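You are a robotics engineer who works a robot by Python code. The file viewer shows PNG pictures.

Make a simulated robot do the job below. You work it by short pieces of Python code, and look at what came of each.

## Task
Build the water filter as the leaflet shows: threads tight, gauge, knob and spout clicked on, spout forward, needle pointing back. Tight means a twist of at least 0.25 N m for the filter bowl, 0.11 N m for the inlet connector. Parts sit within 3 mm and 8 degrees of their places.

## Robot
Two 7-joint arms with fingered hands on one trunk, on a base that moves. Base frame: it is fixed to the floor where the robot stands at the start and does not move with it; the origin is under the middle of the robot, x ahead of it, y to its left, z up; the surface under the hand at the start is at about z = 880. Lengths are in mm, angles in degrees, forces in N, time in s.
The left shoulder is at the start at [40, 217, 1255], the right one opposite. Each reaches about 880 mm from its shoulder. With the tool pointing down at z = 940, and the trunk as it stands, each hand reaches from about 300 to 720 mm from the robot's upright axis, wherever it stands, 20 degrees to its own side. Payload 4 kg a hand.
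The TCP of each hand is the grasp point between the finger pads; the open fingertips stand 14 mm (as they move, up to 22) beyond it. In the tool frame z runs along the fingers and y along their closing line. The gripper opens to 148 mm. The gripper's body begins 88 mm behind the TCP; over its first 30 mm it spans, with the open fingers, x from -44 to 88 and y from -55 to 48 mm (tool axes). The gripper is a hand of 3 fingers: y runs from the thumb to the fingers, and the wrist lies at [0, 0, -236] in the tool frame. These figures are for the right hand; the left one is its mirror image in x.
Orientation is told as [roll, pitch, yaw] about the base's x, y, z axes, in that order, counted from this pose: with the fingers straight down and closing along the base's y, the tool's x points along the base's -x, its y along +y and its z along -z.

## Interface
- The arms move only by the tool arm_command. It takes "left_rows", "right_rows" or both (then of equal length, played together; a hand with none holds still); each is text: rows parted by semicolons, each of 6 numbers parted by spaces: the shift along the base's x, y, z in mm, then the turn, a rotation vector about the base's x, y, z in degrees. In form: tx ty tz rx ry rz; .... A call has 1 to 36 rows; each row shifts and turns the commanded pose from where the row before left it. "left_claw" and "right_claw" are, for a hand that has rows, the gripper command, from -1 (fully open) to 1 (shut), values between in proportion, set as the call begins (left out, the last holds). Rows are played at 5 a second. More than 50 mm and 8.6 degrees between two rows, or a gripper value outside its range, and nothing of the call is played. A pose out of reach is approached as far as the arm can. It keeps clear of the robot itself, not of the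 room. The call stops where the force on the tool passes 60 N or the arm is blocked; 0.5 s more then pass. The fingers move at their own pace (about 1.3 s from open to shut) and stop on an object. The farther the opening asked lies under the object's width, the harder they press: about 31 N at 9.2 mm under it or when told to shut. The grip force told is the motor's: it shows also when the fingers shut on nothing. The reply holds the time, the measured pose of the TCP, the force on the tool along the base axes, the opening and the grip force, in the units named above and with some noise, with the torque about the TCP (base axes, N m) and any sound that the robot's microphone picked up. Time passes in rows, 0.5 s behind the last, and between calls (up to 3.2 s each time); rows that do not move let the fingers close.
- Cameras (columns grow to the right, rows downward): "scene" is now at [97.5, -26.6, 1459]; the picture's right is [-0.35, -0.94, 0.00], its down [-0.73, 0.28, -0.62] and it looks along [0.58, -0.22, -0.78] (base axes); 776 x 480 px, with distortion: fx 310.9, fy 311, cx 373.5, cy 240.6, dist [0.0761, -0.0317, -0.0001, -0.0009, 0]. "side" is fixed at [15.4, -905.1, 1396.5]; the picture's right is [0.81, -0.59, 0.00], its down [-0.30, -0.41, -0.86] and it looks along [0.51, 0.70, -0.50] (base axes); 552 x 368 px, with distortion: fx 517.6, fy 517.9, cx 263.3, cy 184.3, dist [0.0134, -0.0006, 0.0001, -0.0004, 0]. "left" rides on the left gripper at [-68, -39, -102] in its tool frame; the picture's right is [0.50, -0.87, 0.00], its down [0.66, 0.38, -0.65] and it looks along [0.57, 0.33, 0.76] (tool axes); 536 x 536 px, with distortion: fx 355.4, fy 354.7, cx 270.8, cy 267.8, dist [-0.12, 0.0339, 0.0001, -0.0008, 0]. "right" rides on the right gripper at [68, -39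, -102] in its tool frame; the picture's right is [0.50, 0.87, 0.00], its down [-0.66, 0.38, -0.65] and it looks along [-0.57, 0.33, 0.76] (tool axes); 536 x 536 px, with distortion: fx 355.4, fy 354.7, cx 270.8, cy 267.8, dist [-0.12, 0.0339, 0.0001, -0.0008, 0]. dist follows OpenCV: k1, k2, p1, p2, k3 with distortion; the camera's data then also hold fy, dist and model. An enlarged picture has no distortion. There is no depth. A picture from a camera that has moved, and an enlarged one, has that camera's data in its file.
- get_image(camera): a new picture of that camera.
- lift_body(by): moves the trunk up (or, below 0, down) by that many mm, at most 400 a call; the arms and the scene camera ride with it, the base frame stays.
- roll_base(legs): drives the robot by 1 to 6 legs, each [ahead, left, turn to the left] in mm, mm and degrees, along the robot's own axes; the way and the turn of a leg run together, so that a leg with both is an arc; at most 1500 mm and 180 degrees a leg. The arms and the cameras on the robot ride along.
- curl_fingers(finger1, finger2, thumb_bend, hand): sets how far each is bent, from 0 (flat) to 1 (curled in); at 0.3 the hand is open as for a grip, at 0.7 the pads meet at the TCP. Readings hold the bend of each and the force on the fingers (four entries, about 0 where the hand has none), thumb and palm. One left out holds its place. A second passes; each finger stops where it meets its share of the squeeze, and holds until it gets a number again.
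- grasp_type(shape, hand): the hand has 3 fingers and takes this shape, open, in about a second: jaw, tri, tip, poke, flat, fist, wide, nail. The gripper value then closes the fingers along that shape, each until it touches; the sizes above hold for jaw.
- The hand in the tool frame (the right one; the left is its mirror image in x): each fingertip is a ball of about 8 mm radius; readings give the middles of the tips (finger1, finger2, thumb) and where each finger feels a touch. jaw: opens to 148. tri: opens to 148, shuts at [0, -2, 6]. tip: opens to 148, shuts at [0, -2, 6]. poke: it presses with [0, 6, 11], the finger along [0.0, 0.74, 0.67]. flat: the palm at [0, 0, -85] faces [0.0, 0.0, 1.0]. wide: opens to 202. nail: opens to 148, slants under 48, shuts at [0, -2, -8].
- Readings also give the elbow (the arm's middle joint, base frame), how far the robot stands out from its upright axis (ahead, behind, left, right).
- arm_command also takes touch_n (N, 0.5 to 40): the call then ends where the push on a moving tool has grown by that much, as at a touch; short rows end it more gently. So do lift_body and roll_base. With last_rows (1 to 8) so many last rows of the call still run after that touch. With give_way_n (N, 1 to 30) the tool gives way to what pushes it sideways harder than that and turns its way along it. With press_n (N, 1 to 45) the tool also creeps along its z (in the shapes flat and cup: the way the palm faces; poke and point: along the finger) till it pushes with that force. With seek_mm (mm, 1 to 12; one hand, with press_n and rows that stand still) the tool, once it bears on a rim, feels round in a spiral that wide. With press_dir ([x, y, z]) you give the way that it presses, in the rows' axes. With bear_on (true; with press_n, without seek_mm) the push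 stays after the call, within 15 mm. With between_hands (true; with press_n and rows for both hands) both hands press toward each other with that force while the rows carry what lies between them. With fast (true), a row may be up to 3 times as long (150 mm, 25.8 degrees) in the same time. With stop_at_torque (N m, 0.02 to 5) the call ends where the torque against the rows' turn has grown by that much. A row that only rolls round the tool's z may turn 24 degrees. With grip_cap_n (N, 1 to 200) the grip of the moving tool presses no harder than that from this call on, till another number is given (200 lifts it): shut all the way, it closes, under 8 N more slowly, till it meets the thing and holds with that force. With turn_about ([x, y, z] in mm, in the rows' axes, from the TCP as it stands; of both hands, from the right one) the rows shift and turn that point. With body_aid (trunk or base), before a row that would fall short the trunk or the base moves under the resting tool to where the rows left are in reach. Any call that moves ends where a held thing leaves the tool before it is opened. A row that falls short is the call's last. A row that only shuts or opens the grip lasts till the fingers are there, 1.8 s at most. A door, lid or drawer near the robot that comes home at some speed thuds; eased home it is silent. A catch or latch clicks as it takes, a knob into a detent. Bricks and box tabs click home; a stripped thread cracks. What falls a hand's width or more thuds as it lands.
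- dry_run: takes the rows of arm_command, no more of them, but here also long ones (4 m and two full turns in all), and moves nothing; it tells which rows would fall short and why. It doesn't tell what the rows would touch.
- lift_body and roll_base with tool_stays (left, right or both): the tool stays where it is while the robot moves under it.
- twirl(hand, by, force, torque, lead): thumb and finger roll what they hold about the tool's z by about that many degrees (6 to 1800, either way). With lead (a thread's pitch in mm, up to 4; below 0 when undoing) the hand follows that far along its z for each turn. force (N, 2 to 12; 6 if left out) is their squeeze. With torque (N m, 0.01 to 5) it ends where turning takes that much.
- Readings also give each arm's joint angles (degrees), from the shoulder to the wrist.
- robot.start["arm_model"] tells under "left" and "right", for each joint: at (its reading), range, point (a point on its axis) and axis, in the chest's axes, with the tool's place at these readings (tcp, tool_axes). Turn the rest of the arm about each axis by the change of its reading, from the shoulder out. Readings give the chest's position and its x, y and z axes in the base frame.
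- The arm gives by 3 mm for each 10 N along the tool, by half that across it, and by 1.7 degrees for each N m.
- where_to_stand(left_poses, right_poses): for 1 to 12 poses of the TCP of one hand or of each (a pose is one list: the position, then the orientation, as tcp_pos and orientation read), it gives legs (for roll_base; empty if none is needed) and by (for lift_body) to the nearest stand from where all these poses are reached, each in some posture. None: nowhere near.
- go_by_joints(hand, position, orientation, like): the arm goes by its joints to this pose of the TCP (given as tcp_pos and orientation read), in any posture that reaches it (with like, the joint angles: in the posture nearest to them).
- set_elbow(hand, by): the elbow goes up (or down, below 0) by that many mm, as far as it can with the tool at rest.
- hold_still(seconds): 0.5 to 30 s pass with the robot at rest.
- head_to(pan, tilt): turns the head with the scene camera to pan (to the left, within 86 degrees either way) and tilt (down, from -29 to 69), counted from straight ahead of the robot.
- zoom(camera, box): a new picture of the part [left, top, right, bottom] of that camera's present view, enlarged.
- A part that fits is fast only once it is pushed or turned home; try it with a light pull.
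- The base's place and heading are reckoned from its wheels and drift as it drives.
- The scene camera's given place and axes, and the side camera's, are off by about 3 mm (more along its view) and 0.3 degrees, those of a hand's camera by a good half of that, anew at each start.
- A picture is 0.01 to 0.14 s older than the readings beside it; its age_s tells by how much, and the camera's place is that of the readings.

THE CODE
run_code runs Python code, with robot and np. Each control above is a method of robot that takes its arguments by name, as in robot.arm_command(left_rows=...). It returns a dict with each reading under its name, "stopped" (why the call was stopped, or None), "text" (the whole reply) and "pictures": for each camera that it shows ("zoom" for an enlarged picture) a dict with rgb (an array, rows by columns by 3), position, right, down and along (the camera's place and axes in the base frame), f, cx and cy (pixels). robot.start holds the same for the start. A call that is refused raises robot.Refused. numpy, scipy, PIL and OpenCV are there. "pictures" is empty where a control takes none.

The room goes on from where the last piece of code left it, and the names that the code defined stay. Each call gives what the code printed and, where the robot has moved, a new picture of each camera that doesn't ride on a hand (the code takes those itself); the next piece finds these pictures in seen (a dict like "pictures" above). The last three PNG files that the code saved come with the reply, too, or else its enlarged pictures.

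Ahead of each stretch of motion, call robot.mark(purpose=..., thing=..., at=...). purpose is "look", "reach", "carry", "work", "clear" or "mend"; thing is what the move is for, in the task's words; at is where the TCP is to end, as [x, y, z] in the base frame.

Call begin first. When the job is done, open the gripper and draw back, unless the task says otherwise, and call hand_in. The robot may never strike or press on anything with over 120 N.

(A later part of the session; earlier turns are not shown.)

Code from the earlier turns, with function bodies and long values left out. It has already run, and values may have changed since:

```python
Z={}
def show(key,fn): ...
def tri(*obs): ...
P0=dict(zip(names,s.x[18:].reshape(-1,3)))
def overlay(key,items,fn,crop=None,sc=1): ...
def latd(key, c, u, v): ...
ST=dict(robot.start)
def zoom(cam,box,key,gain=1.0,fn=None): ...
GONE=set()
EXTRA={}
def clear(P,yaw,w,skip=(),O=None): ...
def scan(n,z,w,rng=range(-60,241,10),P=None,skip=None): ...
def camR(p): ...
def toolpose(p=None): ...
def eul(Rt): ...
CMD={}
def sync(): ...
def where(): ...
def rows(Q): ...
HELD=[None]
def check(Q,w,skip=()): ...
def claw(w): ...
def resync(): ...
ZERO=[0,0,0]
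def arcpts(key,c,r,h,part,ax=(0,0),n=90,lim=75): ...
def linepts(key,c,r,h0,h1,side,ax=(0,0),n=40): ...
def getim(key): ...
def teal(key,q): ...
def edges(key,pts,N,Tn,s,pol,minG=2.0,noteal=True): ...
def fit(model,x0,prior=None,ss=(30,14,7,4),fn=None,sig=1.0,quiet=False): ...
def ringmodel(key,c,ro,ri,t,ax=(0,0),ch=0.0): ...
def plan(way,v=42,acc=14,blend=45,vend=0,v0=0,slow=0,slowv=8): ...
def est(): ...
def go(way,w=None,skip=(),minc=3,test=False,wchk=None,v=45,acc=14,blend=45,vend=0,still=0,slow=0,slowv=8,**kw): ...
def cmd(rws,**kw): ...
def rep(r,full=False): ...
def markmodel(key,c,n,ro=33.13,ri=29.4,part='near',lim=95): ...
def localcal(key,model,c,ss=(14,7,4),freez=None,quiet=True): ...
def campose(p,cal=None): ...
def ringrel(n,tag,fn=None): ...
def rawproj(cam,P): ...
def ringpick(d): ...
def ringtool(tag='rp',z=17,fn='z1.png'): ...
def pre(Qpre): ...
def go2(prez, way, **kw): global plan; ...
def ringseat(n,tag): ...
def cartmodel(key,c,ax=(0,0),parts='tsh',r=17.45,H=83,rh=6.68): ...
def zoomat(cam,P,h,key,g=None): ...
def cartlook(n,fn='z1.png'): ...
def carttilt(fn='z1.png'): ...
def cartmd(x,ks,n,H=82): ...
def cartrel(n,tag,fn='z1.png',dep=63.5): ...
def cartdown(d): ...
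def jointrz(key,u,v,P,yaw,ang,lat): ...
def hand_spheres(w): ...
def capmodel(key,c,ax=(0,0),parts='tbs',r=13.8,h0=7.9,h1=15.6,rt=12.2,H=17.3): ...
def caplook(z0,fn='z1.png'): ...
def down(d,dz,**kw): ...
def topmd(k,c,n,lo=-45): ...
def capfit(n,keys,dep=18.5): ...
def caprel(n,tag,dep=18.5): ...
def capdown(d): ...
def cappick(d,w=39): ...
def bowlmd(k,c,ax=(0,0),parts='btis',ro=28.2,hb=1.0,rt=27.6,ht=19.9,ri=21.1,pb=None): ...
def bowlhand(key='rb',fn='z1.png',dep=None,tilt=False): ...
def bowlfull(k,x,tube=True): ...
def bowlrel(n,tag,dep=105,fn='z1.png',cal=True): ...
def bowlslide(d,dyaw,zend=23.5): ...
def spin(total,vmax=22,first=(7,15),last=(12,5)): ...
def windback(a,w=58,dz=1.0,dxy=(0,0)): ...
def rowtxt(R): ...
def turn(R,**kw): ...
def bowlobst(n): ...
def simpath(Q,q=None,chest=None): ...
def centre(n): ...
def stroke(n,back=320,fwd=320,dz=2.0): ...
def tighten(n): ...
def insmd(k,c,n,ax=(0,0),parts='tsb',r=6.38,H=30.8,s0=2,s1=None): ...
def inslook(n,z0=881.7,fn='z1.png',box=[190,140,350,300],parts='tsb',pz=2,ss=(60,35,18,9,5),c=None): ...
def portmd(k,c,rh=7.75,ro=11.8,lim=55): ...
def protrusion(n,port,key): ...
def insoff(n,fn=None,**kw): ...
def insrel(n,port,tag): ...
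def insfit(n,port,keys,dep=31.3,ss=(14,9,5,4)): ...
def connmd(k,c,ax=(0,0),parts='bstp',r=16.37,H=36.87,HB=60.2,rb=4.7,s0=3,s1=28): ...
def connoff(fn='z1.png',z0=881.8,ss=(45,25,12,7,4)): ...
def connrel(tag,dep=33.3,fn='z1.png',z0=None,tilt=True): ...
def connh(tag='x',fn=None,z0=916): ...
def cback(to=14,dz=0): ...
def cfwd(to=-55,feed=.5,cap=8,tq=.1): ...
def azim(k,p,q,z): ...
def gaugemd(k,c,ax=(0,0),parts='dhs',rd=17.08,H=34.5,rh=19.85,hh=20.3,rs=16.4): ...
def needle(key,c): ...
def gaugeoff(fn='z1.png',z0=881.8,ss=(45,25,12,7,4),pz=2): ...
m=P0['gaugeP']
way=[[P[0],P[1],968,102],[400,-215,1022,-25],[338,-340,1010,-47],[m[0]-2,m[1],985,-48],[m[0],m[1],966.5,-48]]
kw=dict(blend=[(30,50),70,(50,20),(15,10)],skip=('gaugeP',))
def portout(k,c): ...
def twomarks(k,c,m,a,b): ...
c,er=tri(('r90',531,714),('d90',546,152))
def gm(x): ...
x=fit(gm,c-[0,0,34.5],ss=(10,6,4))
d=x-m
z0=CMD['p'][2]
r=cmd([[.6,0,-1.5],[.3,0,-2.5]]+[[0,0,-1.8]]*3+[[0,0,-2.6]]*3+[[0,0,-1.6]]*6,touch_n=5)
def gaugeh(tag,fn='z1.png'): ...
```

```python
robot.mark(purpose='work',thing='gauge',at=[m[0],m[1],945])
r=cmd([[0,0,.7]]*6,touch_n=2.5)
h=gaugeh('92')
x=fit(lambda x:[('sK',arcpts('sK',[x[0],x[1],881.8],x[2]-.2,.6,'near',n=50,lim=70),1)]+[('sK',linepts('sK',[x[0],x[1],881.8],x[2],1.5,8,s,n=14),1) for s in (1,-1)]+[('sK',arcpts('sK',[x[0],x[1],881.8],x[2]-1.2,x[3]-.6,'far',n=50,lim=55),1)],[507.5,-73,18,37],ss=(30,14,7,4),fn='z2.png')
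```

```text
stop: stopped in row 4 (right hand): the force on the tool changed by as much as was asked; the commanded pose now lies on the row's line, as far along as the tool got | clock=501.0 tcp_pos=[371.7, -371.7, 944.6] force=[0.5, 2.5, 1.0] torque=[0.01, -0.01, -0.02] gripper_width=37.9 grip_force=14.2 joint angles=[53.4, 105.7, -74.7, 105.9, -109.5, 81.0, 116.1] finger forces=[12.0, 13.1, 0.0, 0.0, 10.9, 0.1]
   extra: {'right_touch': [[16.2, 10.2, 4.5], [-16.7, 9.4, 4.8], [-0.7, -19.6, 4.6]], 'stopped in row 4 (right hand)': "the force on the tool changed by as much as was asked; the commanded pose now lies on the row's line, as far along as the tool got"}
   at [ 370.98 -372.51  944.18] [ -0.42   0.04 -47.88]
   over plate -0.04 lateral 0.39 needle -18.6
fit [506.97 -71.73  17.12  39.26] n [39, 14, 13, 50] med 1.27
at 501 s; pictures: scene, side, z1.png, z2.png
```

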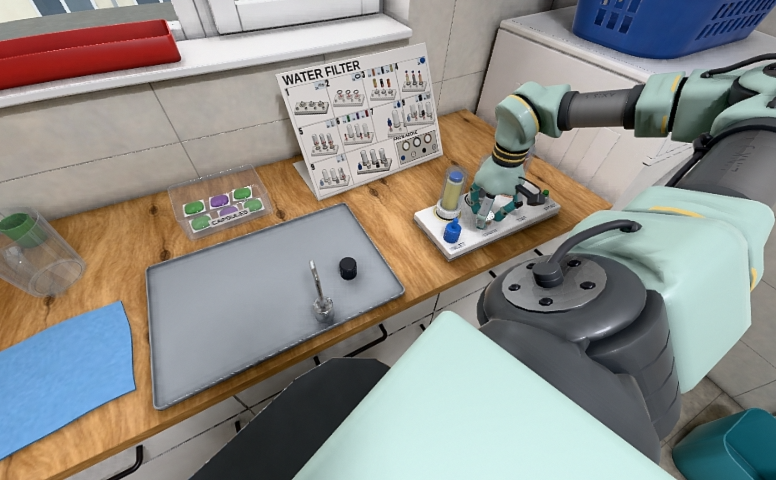

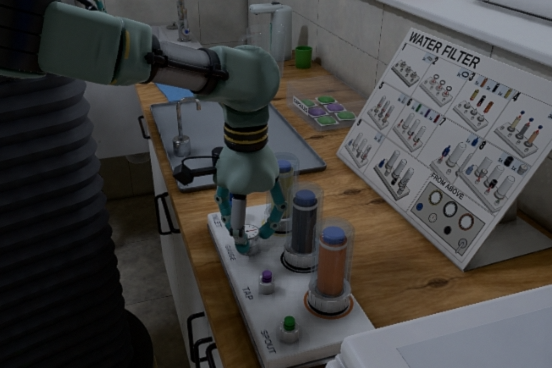

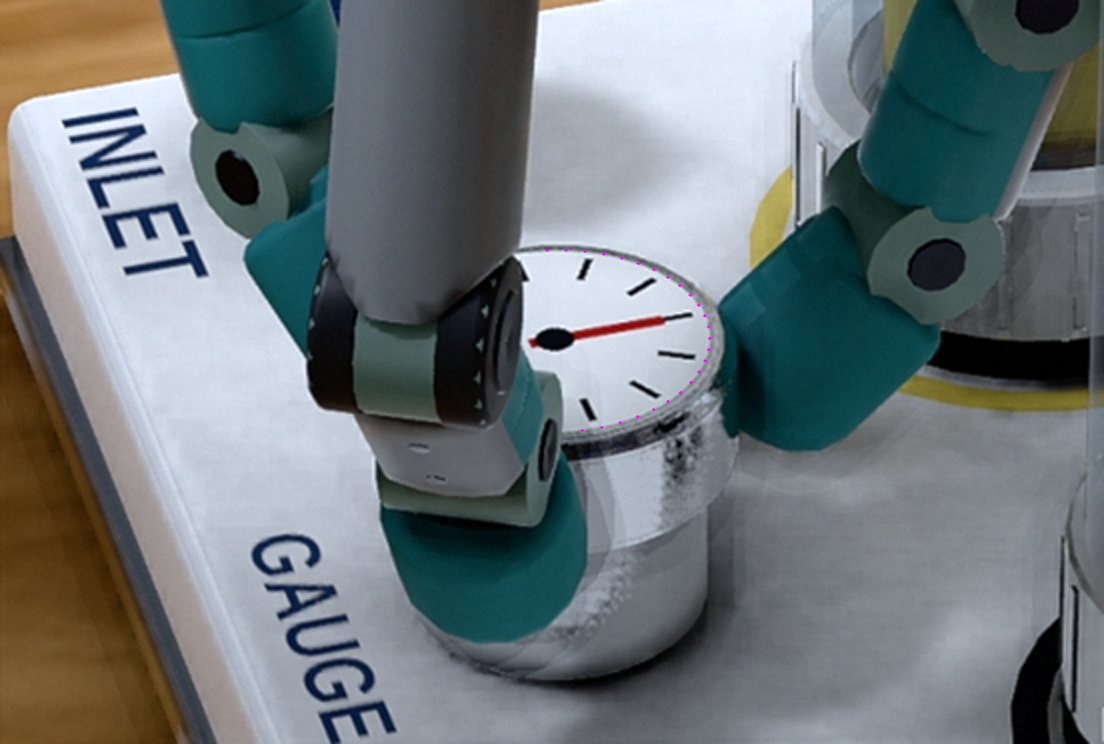

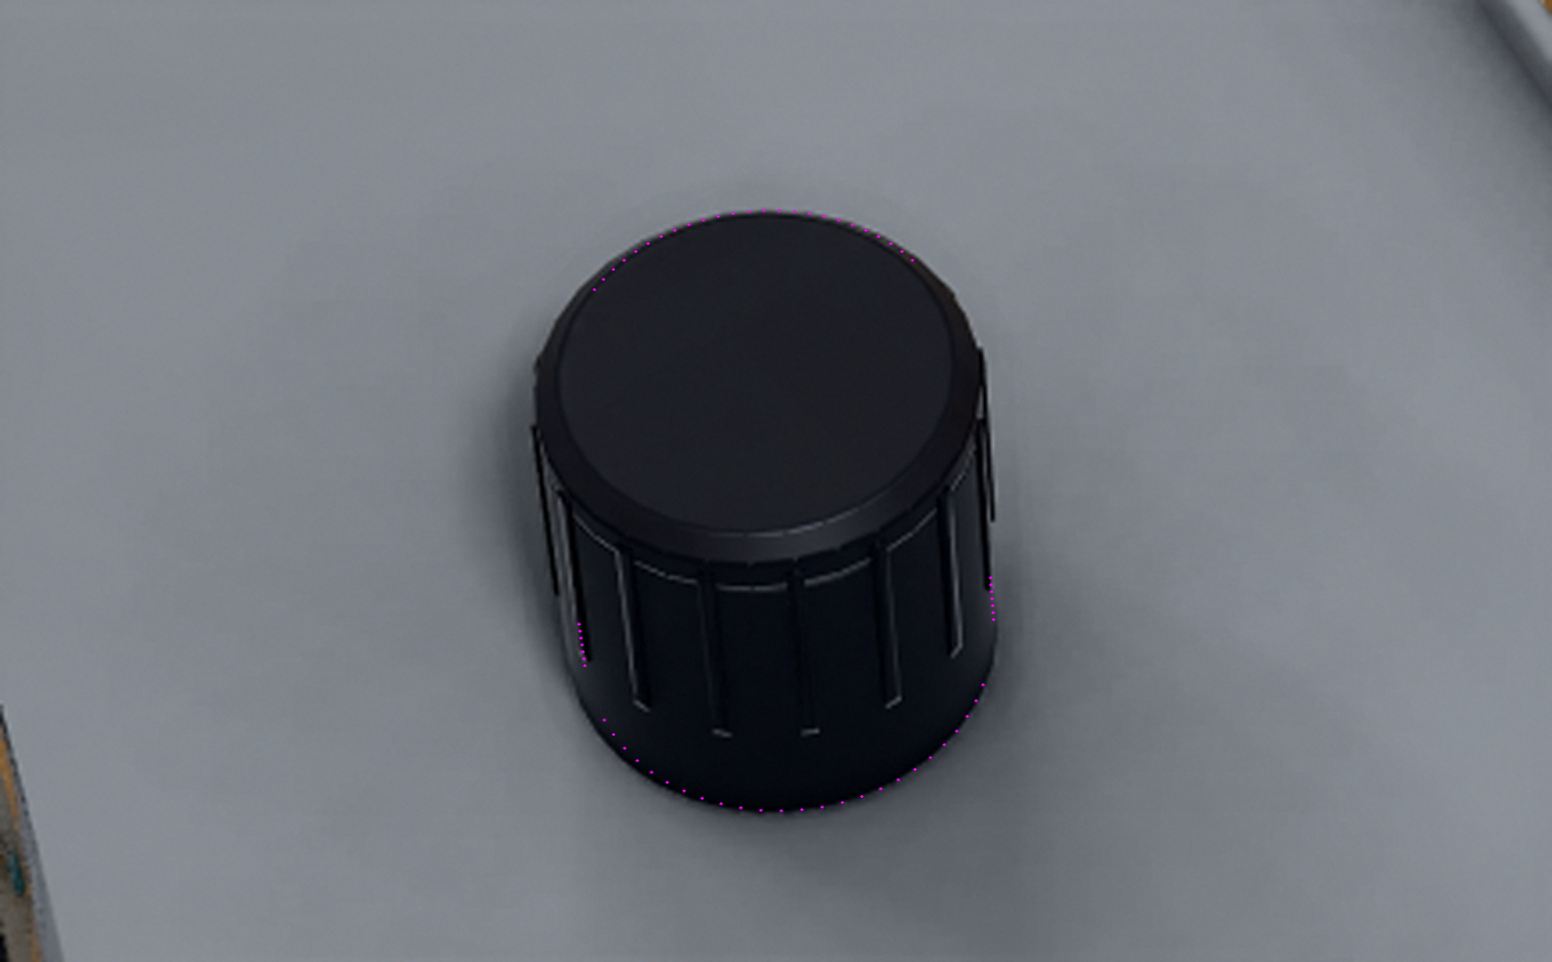

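```python
HELD[0]=None;EXTRA['gaugeI']=[(P0['gaugeP'],20,945.5)]
scan('knob',916,52,range(-90,11,10));scan('tap',945,48,range(-58,-39,3),skip=('tap','purI'))
b=np.array([507.4,-72.5,0]);P=CMD['p']
way=[[P[0],P[1],975,-48],[345,-325,1003,-48],[385,-215,1003,-48],[b[0],b[1],975,-48],[b[0],b[1],916,-48]]
kw=dict(blend=[(12,15),(25,40),50,(45,30)])
Q=go2([0],way,w=51,test=True,**kw);print(np.round(Q));print(check(Q[3:-4],51))
```

```text
knob -90:5spB -80:16spB -70:10spB -60:7spB -50:10spB -40:17spB -30:25spB -20:33spB -10:33spB 0:32spB 10:33spB
tap -58:5Oct -55:8Oct -52:10Oct -49:13Oct -46:11Kct -43:8Kct -40:6Kct
rows 15 clear (3.7, 'gaugeI', array([ 371., -373.,  944.,  -48.])) every row is in reach
[[ 371. -373.  944.  -48.]
 [ 371. -373.  944.  -48.]
 [ 371. -373.  953.  -48.]
 [ 369. -369.  975.  -48.]
 [ 354. -342.  993.  -48.]
 [ 354. -302. 1003.  -48.]
 [ 368. -261. 1003.  -48.]
 [ 386. -223. 1002.  -48.]
 [ 409. -188.  997.  -48.]
 [ 436. -155.  991.  -48.]
 [ 464. -124.  985.  -48.]
 [ 490.  -93.  977.  -48.]
 [ 506.  -74.  957.  -48.]
 [ 507.  -72.  935.  -48.]
 [ 507.  -72.  921.  -48.]
 [ 507.  -72.  916.  -48.]]
(6.7, 'Ycart', array([ 359., -351.,  987.,  -48.]))
at 501 s; pictures: scene, side
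```

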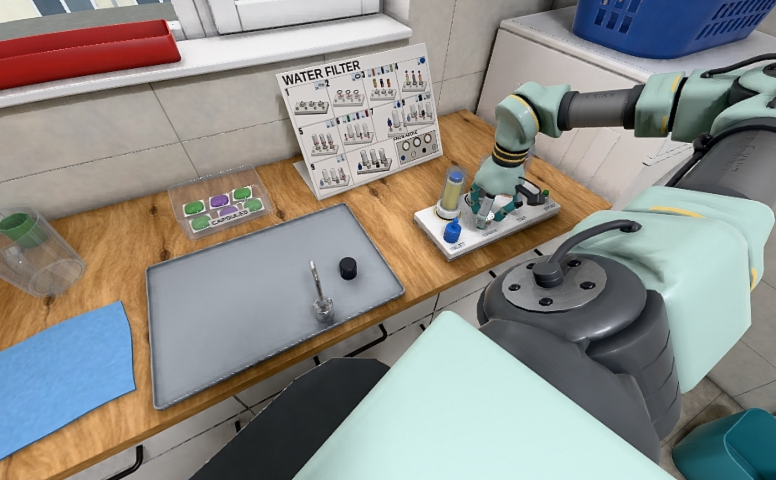

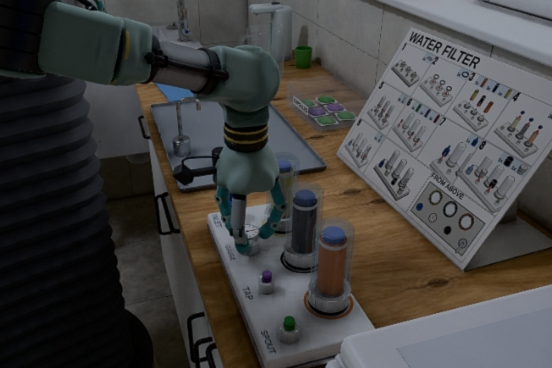

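```python
way=[[P[0],P[1],974,-48],[334,-345,1000,-48],[380,-215,1003,-43],[b[0],b[1],975,-33],[b[0],b[1],916,-32]]
Q=go2([0],way,w=52,test=True,**kw);cl=check(Q[3:-4],52);print(cl);assert cl[0]>9
robot.mark(purpose='reach',thing='knob',at=[b[0],b[1],916])
r=go2([0],way,w=52,**kw)
def knobmd(k,c,ax=(0,0),parts='bst',r=17.9,H=37.3):
    M=[]
    if 'b' in parts: M.append((k,arcpts(k,c,r-.2,.6,'near',ax,n=50,lim=55),1))
    if 's' in parts: M+=[(k,linepts(k,c,r+.3,10,30,s,ax,n=20),1) for s in (1,-1)]
    if 't' in parts: M.append((k,arcpts(k,c,r-.4,H-1.8,'far',ax,n=60,lim=80),1))
    return M
def knoboff(fn='z1.png',z0=881.8,ss=(40,22,12,7,4)):
    zoom('right',[150,120,390,360],'rn',1.2);P,Rt=toolpose();dep=CMD['p'][2]-z0
    x=fit(lambda x:knobmd('rn',x[:3]),P+Rt@[-1,.7,dep],prior=[1e3,1e3,1.5],ss=ss,fn=fn)
    t=Rt.T@(x-P);e=Rt@(t-[-.9,.7,0]);print('tool',t,'move',e);return e
e=knoboff()
zoomat('side',P0['gaugeP']+[0,0,0],40,'d93');show('d93','z2.png')
```

```text
rows 15 clear (4.2, 'gaugeI', array([ 371., -373.,  944.,  -48.])) every row is in reach
(12.5, 'Ycart', array([ 359., -362.,  981.,  -48.]))
rows 15 clear (4.2, 'gaugeI', array([ 371., -373.,  944.,  -48.])) every row is in reach
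stop: None | clock=505.7 tcp_pos=[507.4, -71.5, 915.1] force=[-0.2, -0.1, 0.0] torque=[-0.01, 0.01, 0.04] gripper_width=52.5 grip_force=0.0 joint angles=[55.8, 60.7, -62.3, 124.1, -145.9, 119.8, 140.7] finger forces=[0.0, 0.0, 0.1, 0.0, 0.0, 0.0]
   est [507.02 -71.81 915.61] aim [507.4 -72.5 916.  -32. ] [ -0.72  -0.1  -32.37]
fit [507.13 -71.4  882.66] n [50, 15, 19, 44] med 0.68
tool [-0.66  0.92 33.07] move [ -0.26  -0.07 -33.07]
at 506 s; pictures: scene, side, z1.png, z2.png
```

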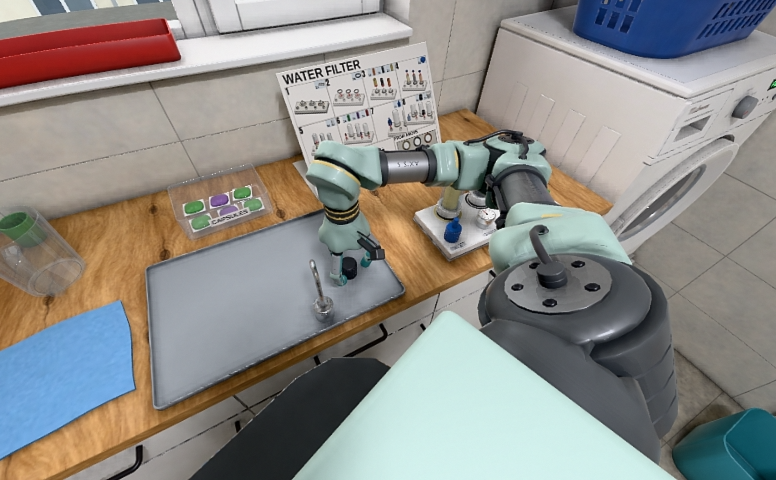

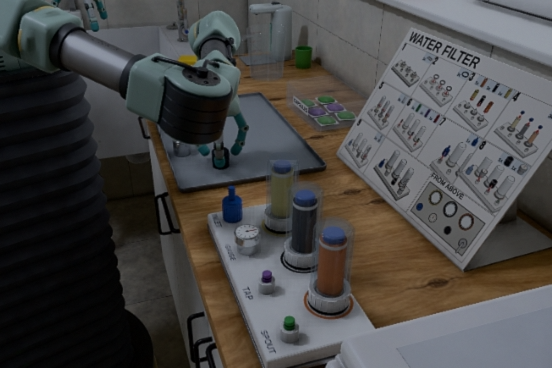

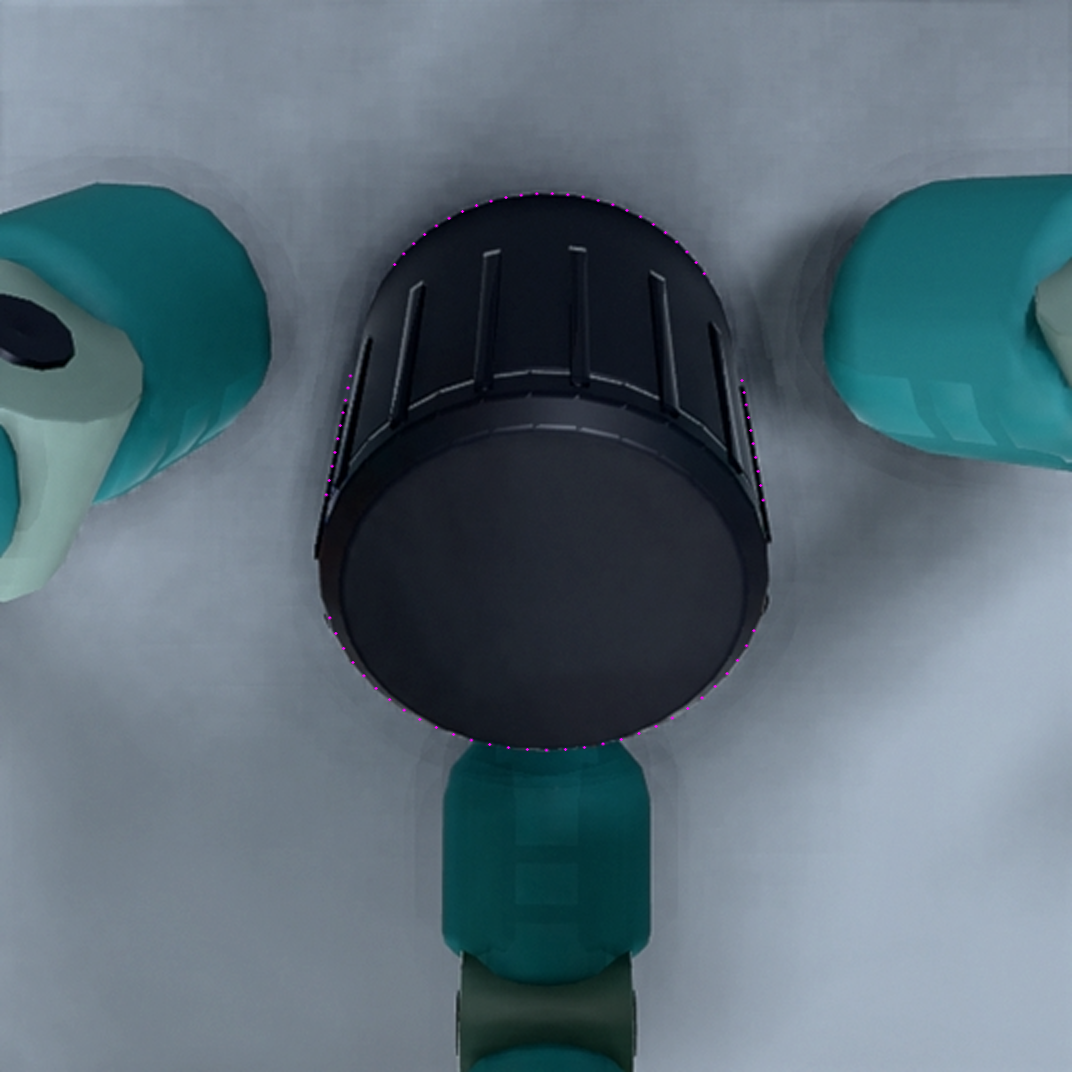

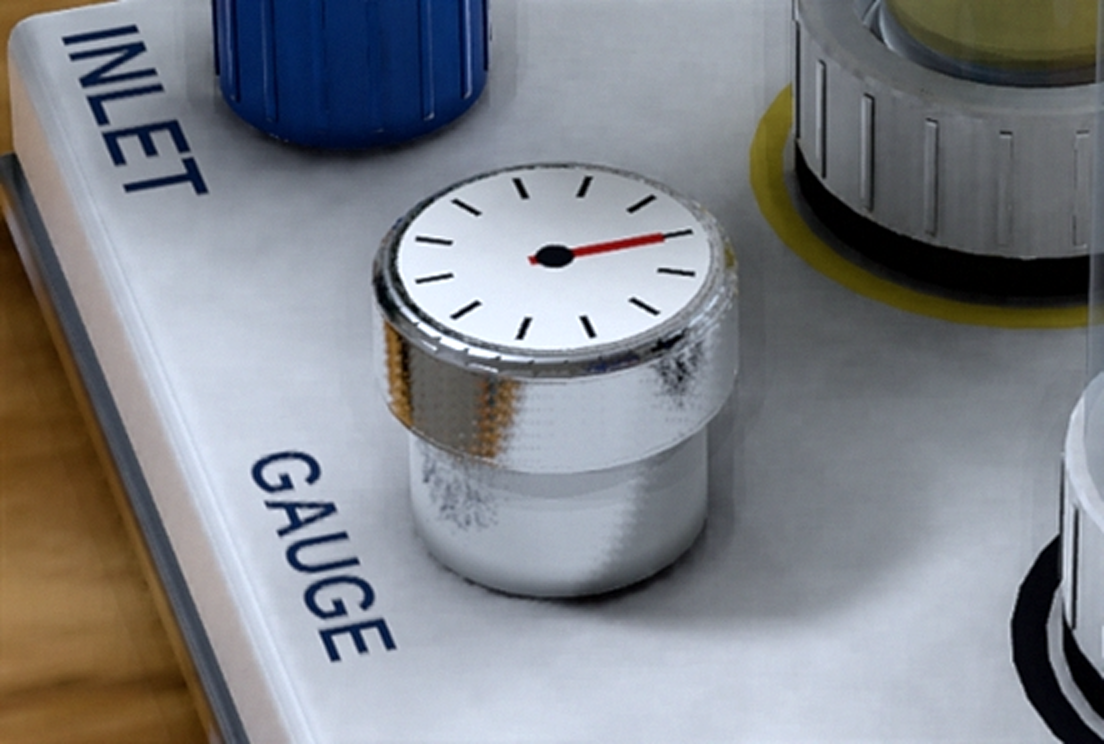

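```python
print(ST['right_elbow'])
r=cmd([[-.2,0,0]]+[ZERO]*5,right_claw=1,grip_cap_n=14)
e=knoboff(fn=None,ss=(20,12,7,4));assert 29<r['right_gripper_width']<37 and r['right_grip_force']>10
GONE.add('knob');HELD[0]=(18.7,34)
P=CMD['p'];m=P0['tap']
way=[[P[0],P[1],968,-33],[378,-220,1020,-42],[308,-425,1005,-49],[m[0]-2,m[1],988,-49],[m[0],m[1],967,-49]]
kw=dict(blend=[(30,50),70,(50,22),(15,10)],skip=('tap','purI'))
Q=go2([2,5],way,test=True,**kw);print(np.round(Q));print(check(Q[5:],34,('tap','purI')))
```

```text
[337.4, -293.1, 1131.2]
stop: None | clock=508.1 tcp_pos=[507.7, -71.9, 914.9] force=[0.6, 0.2, -0.4] torque=[-0.01, 0.01, -0.04] gripper_width=33.9 grip_force=10.1 joint angles=[55.8, 60.7, -62.3, 124.0, -145.8, 119.7, 140.6] finger forces=[7.8, 8.6, 0.1, 0.0, 8.4, 0.0]
   extra: {'right_mean force': [0.01, 0.0, 0.1], 'right_touch': [[14.5, 9.5, 5.4], [-15.5, 6.8, 5.0], [-1.1, -18.6, 5.1]]}
   at [507.06 -71.87 915.21] [ -0.72  -0.09 -32.37]
code25:16: RuntimeWarning: invalid value encountered in arccos
  w=R.T@(o-np.array(c));a=np.arctan2(w[1],w[0])+side*np.arccos(r/np.hypot(w[0],w[1]))
fit [506.29 -71.91 883.42] n [50, 0, 0, 39] med 0.52
tool [ 0.13  0.27 32.1 ] move [ -1.27  -0.19 -32.1 ]
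rows 17 clear (14.7, 'Ocart', array([ 340., -463.,  972.,  -49.])) every row is in reach
[[ 507.  -72.  915.  -32.]
 [ 507.  -72.  917.  -32.]
 [ 507.  -72.  922.  -32.]
 [ 507.  -72.  935.  -33.]
 [ 501.  -79.  960.  -33.]
 [ 478. -106.  980.  -35.]
 [ 449. -138.  991.  -37.]
 [ 421. -171. 1003.  -39.]
 [ 394. -206. 1012.  -41.]
 [ 372. -245. 1016.  -43.]
 [ 355. -286. 1015.  -44.]
 [ 341. -329. 1012.  -46.]
 [ 326. -371. 1009.  -47.]
 [ 316. -413. 1005.  -48.]
 [ 324. -444.  996.  -49.]
 [ 337. -461.  986.  -49.]
 [ 340. -463.  972.  -49.]
 [ 341. -463.  967.  -49.]]
(14.6, 'Ocart', array([ 341., -463.,  967.,  -49.]))
at 508 s; pictures: scene, side, 1170_zoom.png
```

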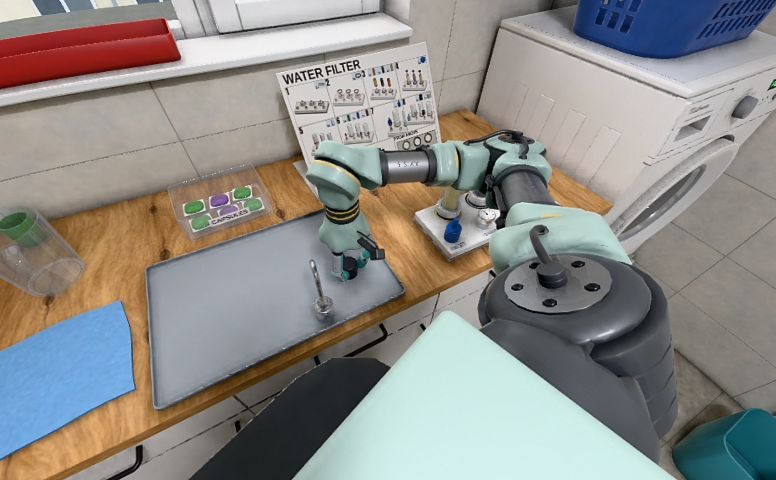

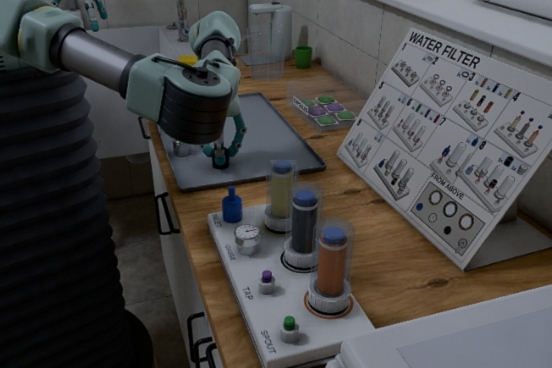

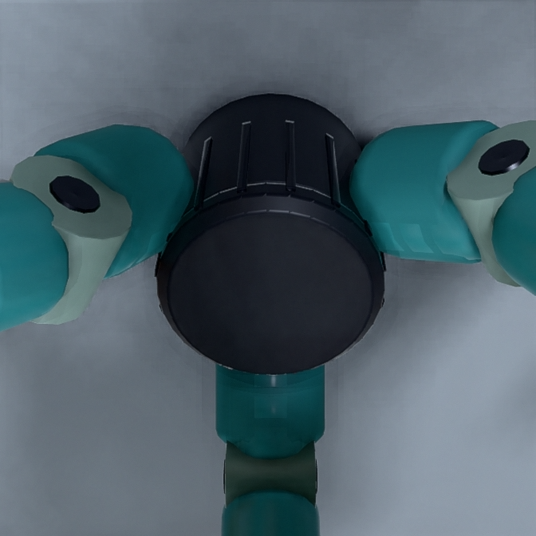

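```python
import inspect
robot.mark(purpose='carry',thing='knob',at=[float(m[0]),float(m[1]),944])
r=go2([2,5],way,**kw)
zoom('right',[150,90,390,330],'kr1')
zoomat('side',m+[0,0,12],40,'ks1')
zoomat('scene',m+[0,0,12],45,'kc1')
```

```text
rows 17 clear (14.7, 'Ocart', array([ 340., -463.,  972.,  -49.])) every row is in reach
stop: None | clock=512.8 tcp_pos=[340.4, -464.2, 967.3] force=[0.0, 1.0, -0.7] torque=[-0.02, 0.01, 0.0] gripper_width=33.9 grip_force=9.8 joint angles=[52.2, 107.7, -73.6, 87.7, -102.6, 84.3, 94.8] finger forces=[7.4, 9.1, 0.0, 0.1, 9.3, 0.1]
   extra: {'right_touch': [[15.6, 9.3, 4.8], [-16.3, 7.1, 5.3], [-1.1, -18.5, 4.7]]}
   est [ 340.3  -464.58  967.53] aim [ 340.81 -463.21  967.    -49.  ] [ -0.67  -0.04 -48.89]
at 513 s; pictures: scene, side, 1178_zoom.png, 1180_zoom.png, 1182_zoom.png
```

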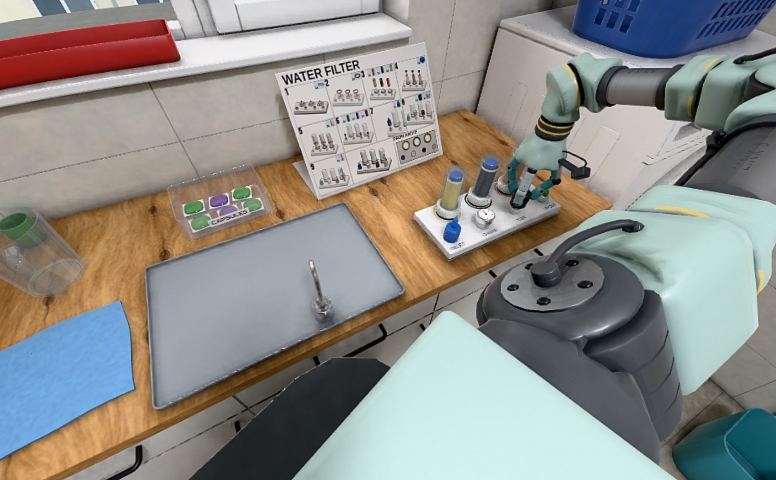

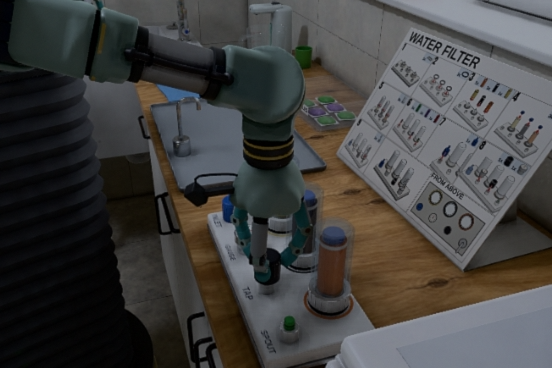

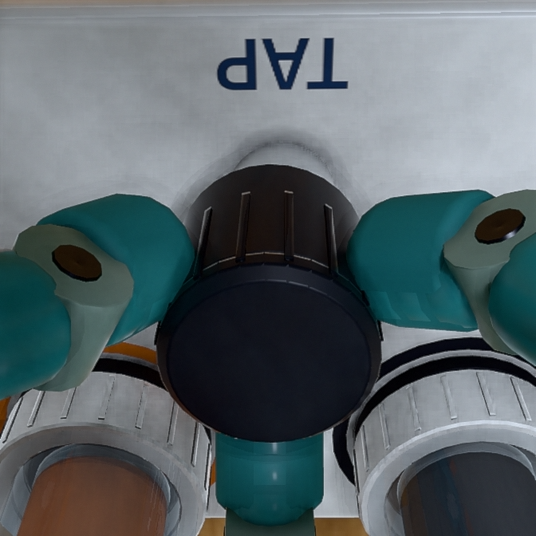

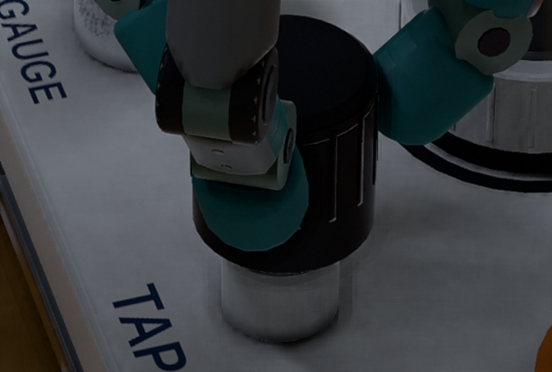

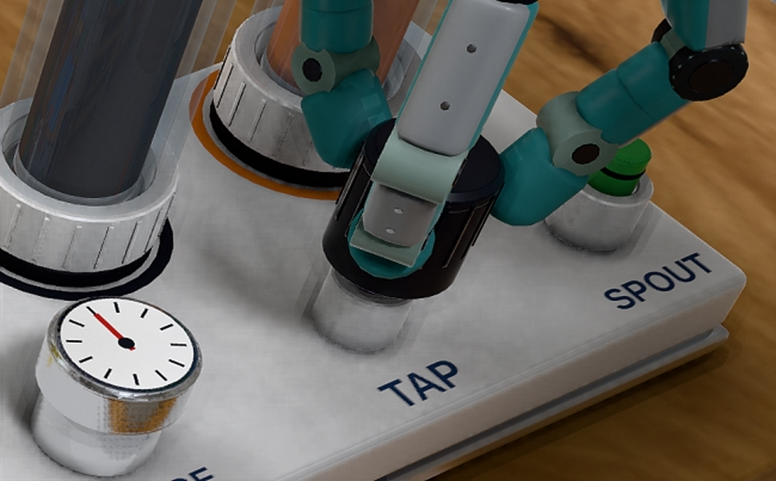

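```python
zoom('right',[120,60,420,360],'kr2')
print('hand cal',localcal('kr2',lambda k,c:twomarks(k,c,m,'K','O'),m,freez=False,quiet=False))
print('hand cal',localcal('kr1',lambda k,c:twomarks(k,c,m,'K','O'),m,freez=False,quiet=False))
print('side cal',localcal('ks1',portout,m,quiet=False))
print('scene cal',localcal('kc1',portout,m,quiet=False))
c0=np.array([m[0],m[1],933.7])
xr=fit(lambda x:knobmd('kr1',x),c0,prior=[1e3,1e3,1.0],ss=(30,14,7,4),fn='z1.png')
def kside(k,c):
    return [(k,arcpts(k,c,17.7,.6,'near',n=50,lim=75),1)]
xs=fit(lambda x:kside('ks1',x)+kside('kc1',x),c0,ss=(20,12,7,4),fn='z2.png')
print(xr-m,xs-m,CMD['p']-m)
```

```text
fit [ 341.32 -464.59] n [61, 89, 21, 37] med 0.47
hand cal [ 0.51 -1.38  0.  ]
fit [ 341.41 -464.61] n [63, 89, 20, 36] med 0.35
hand cal [ 0.59 -1.4   0.  ]
fit [ 340.11 -464.77] n [38, 13, 13] med 0.7
side cal [-0.7  -1.56  0.  ]
fit [ 339.55 -460.26] n [38, 13, 16] med 0.95
scene cal [-1.26  2.95  0.  ]
fit [ 339.11 -465.16  936.13] n [50, 0, 0, 37] med 0.52
fit [ 341.31 -463.5   934.3 ] n [50, 28] med 0.54
[-1.71 -1.95  7.55] [ 0.49 -0.29  5.72] [-0.52 -1.37 38.95]
at 513 s; pictures: z1.png, z2.png, z2_1.png
```

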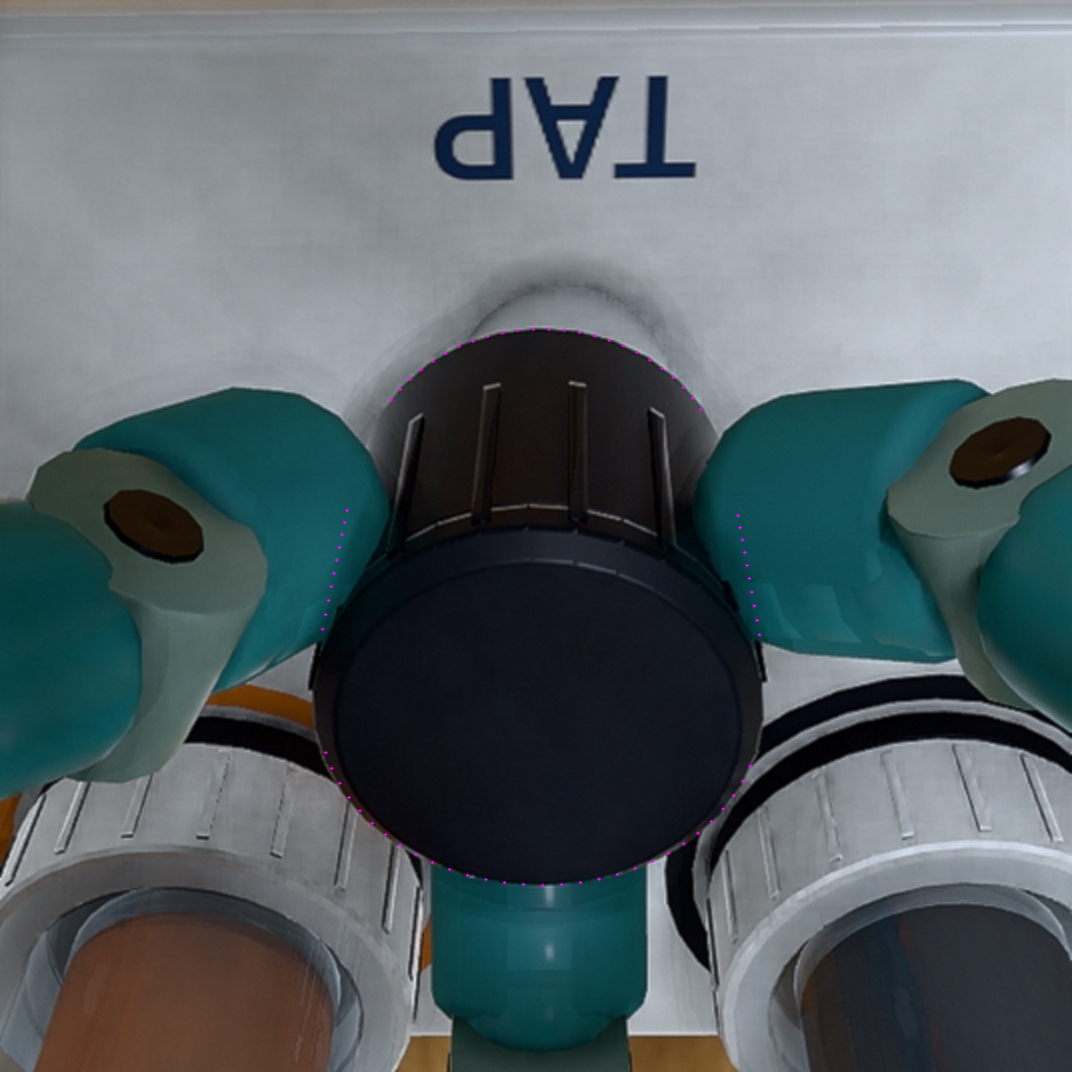

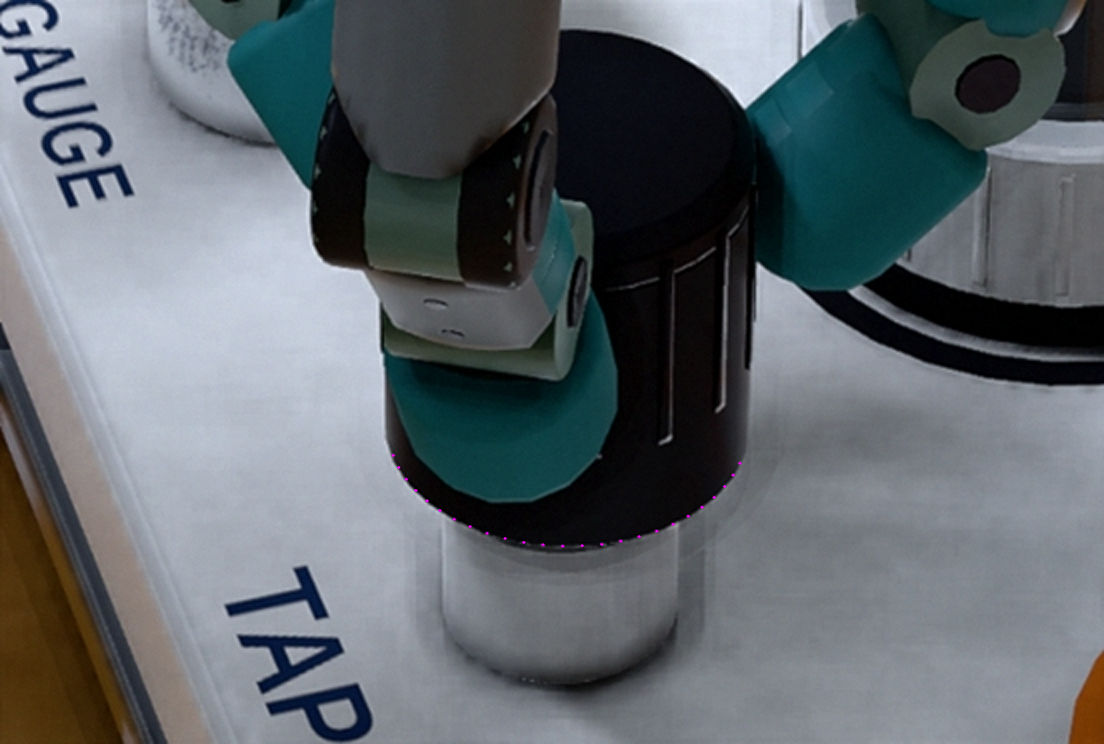

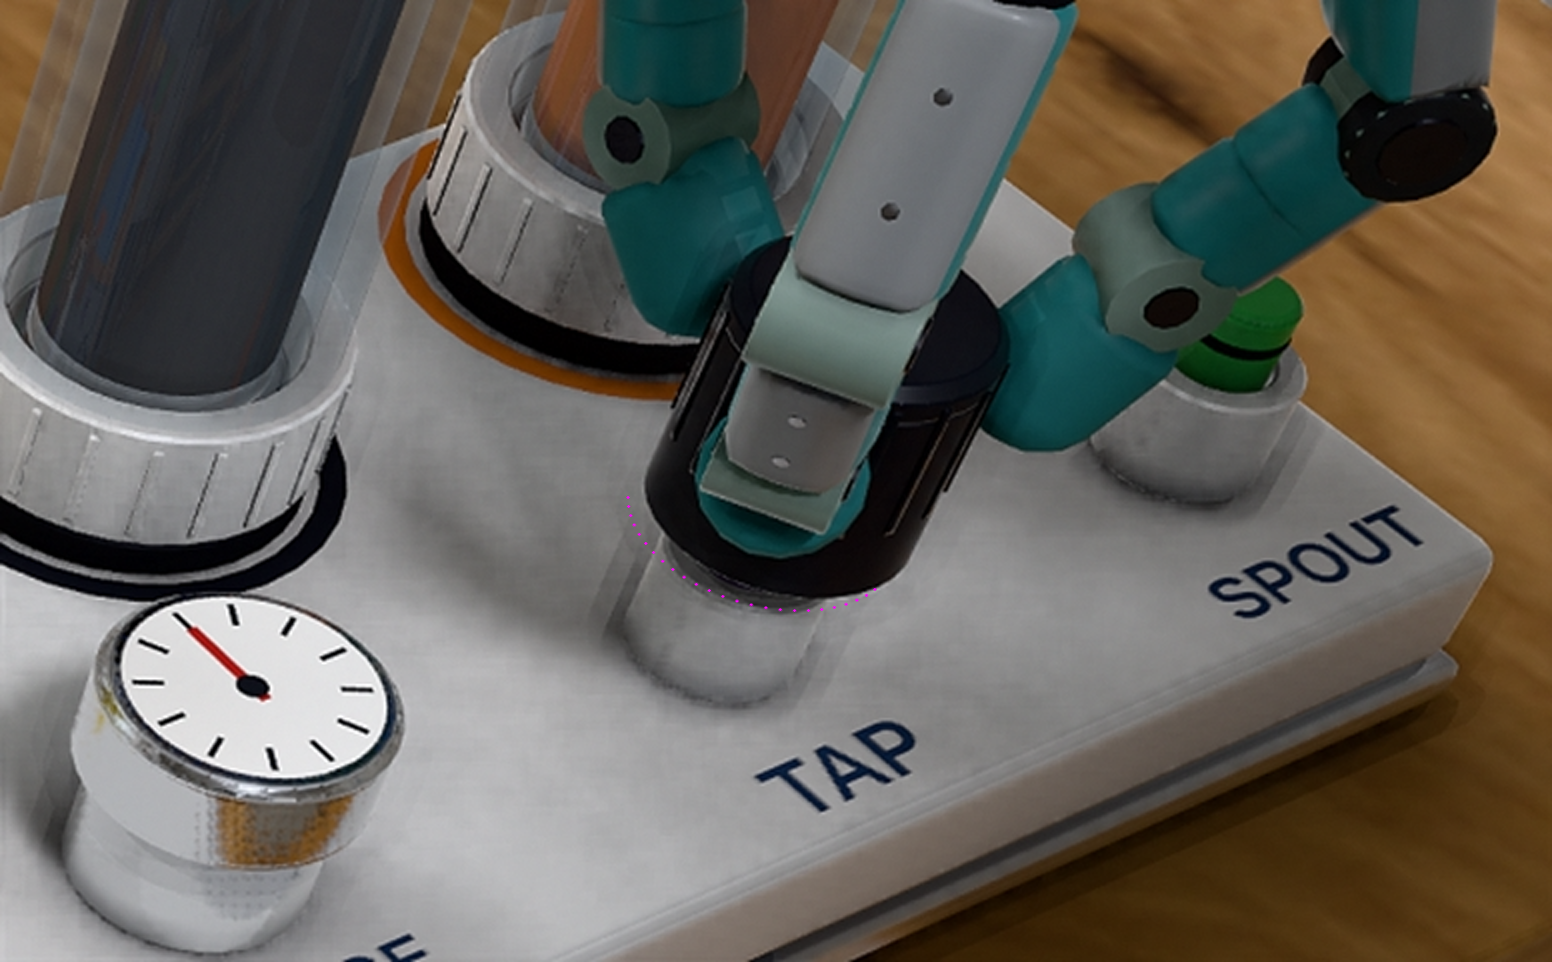

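```python
xs=fit(lambda x:kside('ks1',x)+kside('kc1',x),m+[-1,-2,6.5],ss=(14,10,7,4),fn='z2.png')
xa=fit(lambda x:knobmd('kr1',x,parts='bt')+kside('ks1',x)+kside('kc1',x),m+[-1,-2,6.5],ss=(14,10,7,4))
print(xs-m,xa-m)
for k in ['kr1','ks1','kc1']: print(k,latd(k,m) if False else '')
overlay('kr1',[arcpts('kr1',m,11.7,-17.7,'near',n=30,lim=65)[0]],'z1.png')
```

```text
fit [ 340.06 -465.27  936.25] n [50, 50] med 0.55
fit [ 339.13 -465.19  936.1 ] n [50, 37, 30, 27] med 1.09
[-0.75 -2.06  7.67] [-1.69 -1.98  7.52]
kr1 
ks1 
kc1
at 513 s; pictures: z2.png, z2_1.png, z1.png
```

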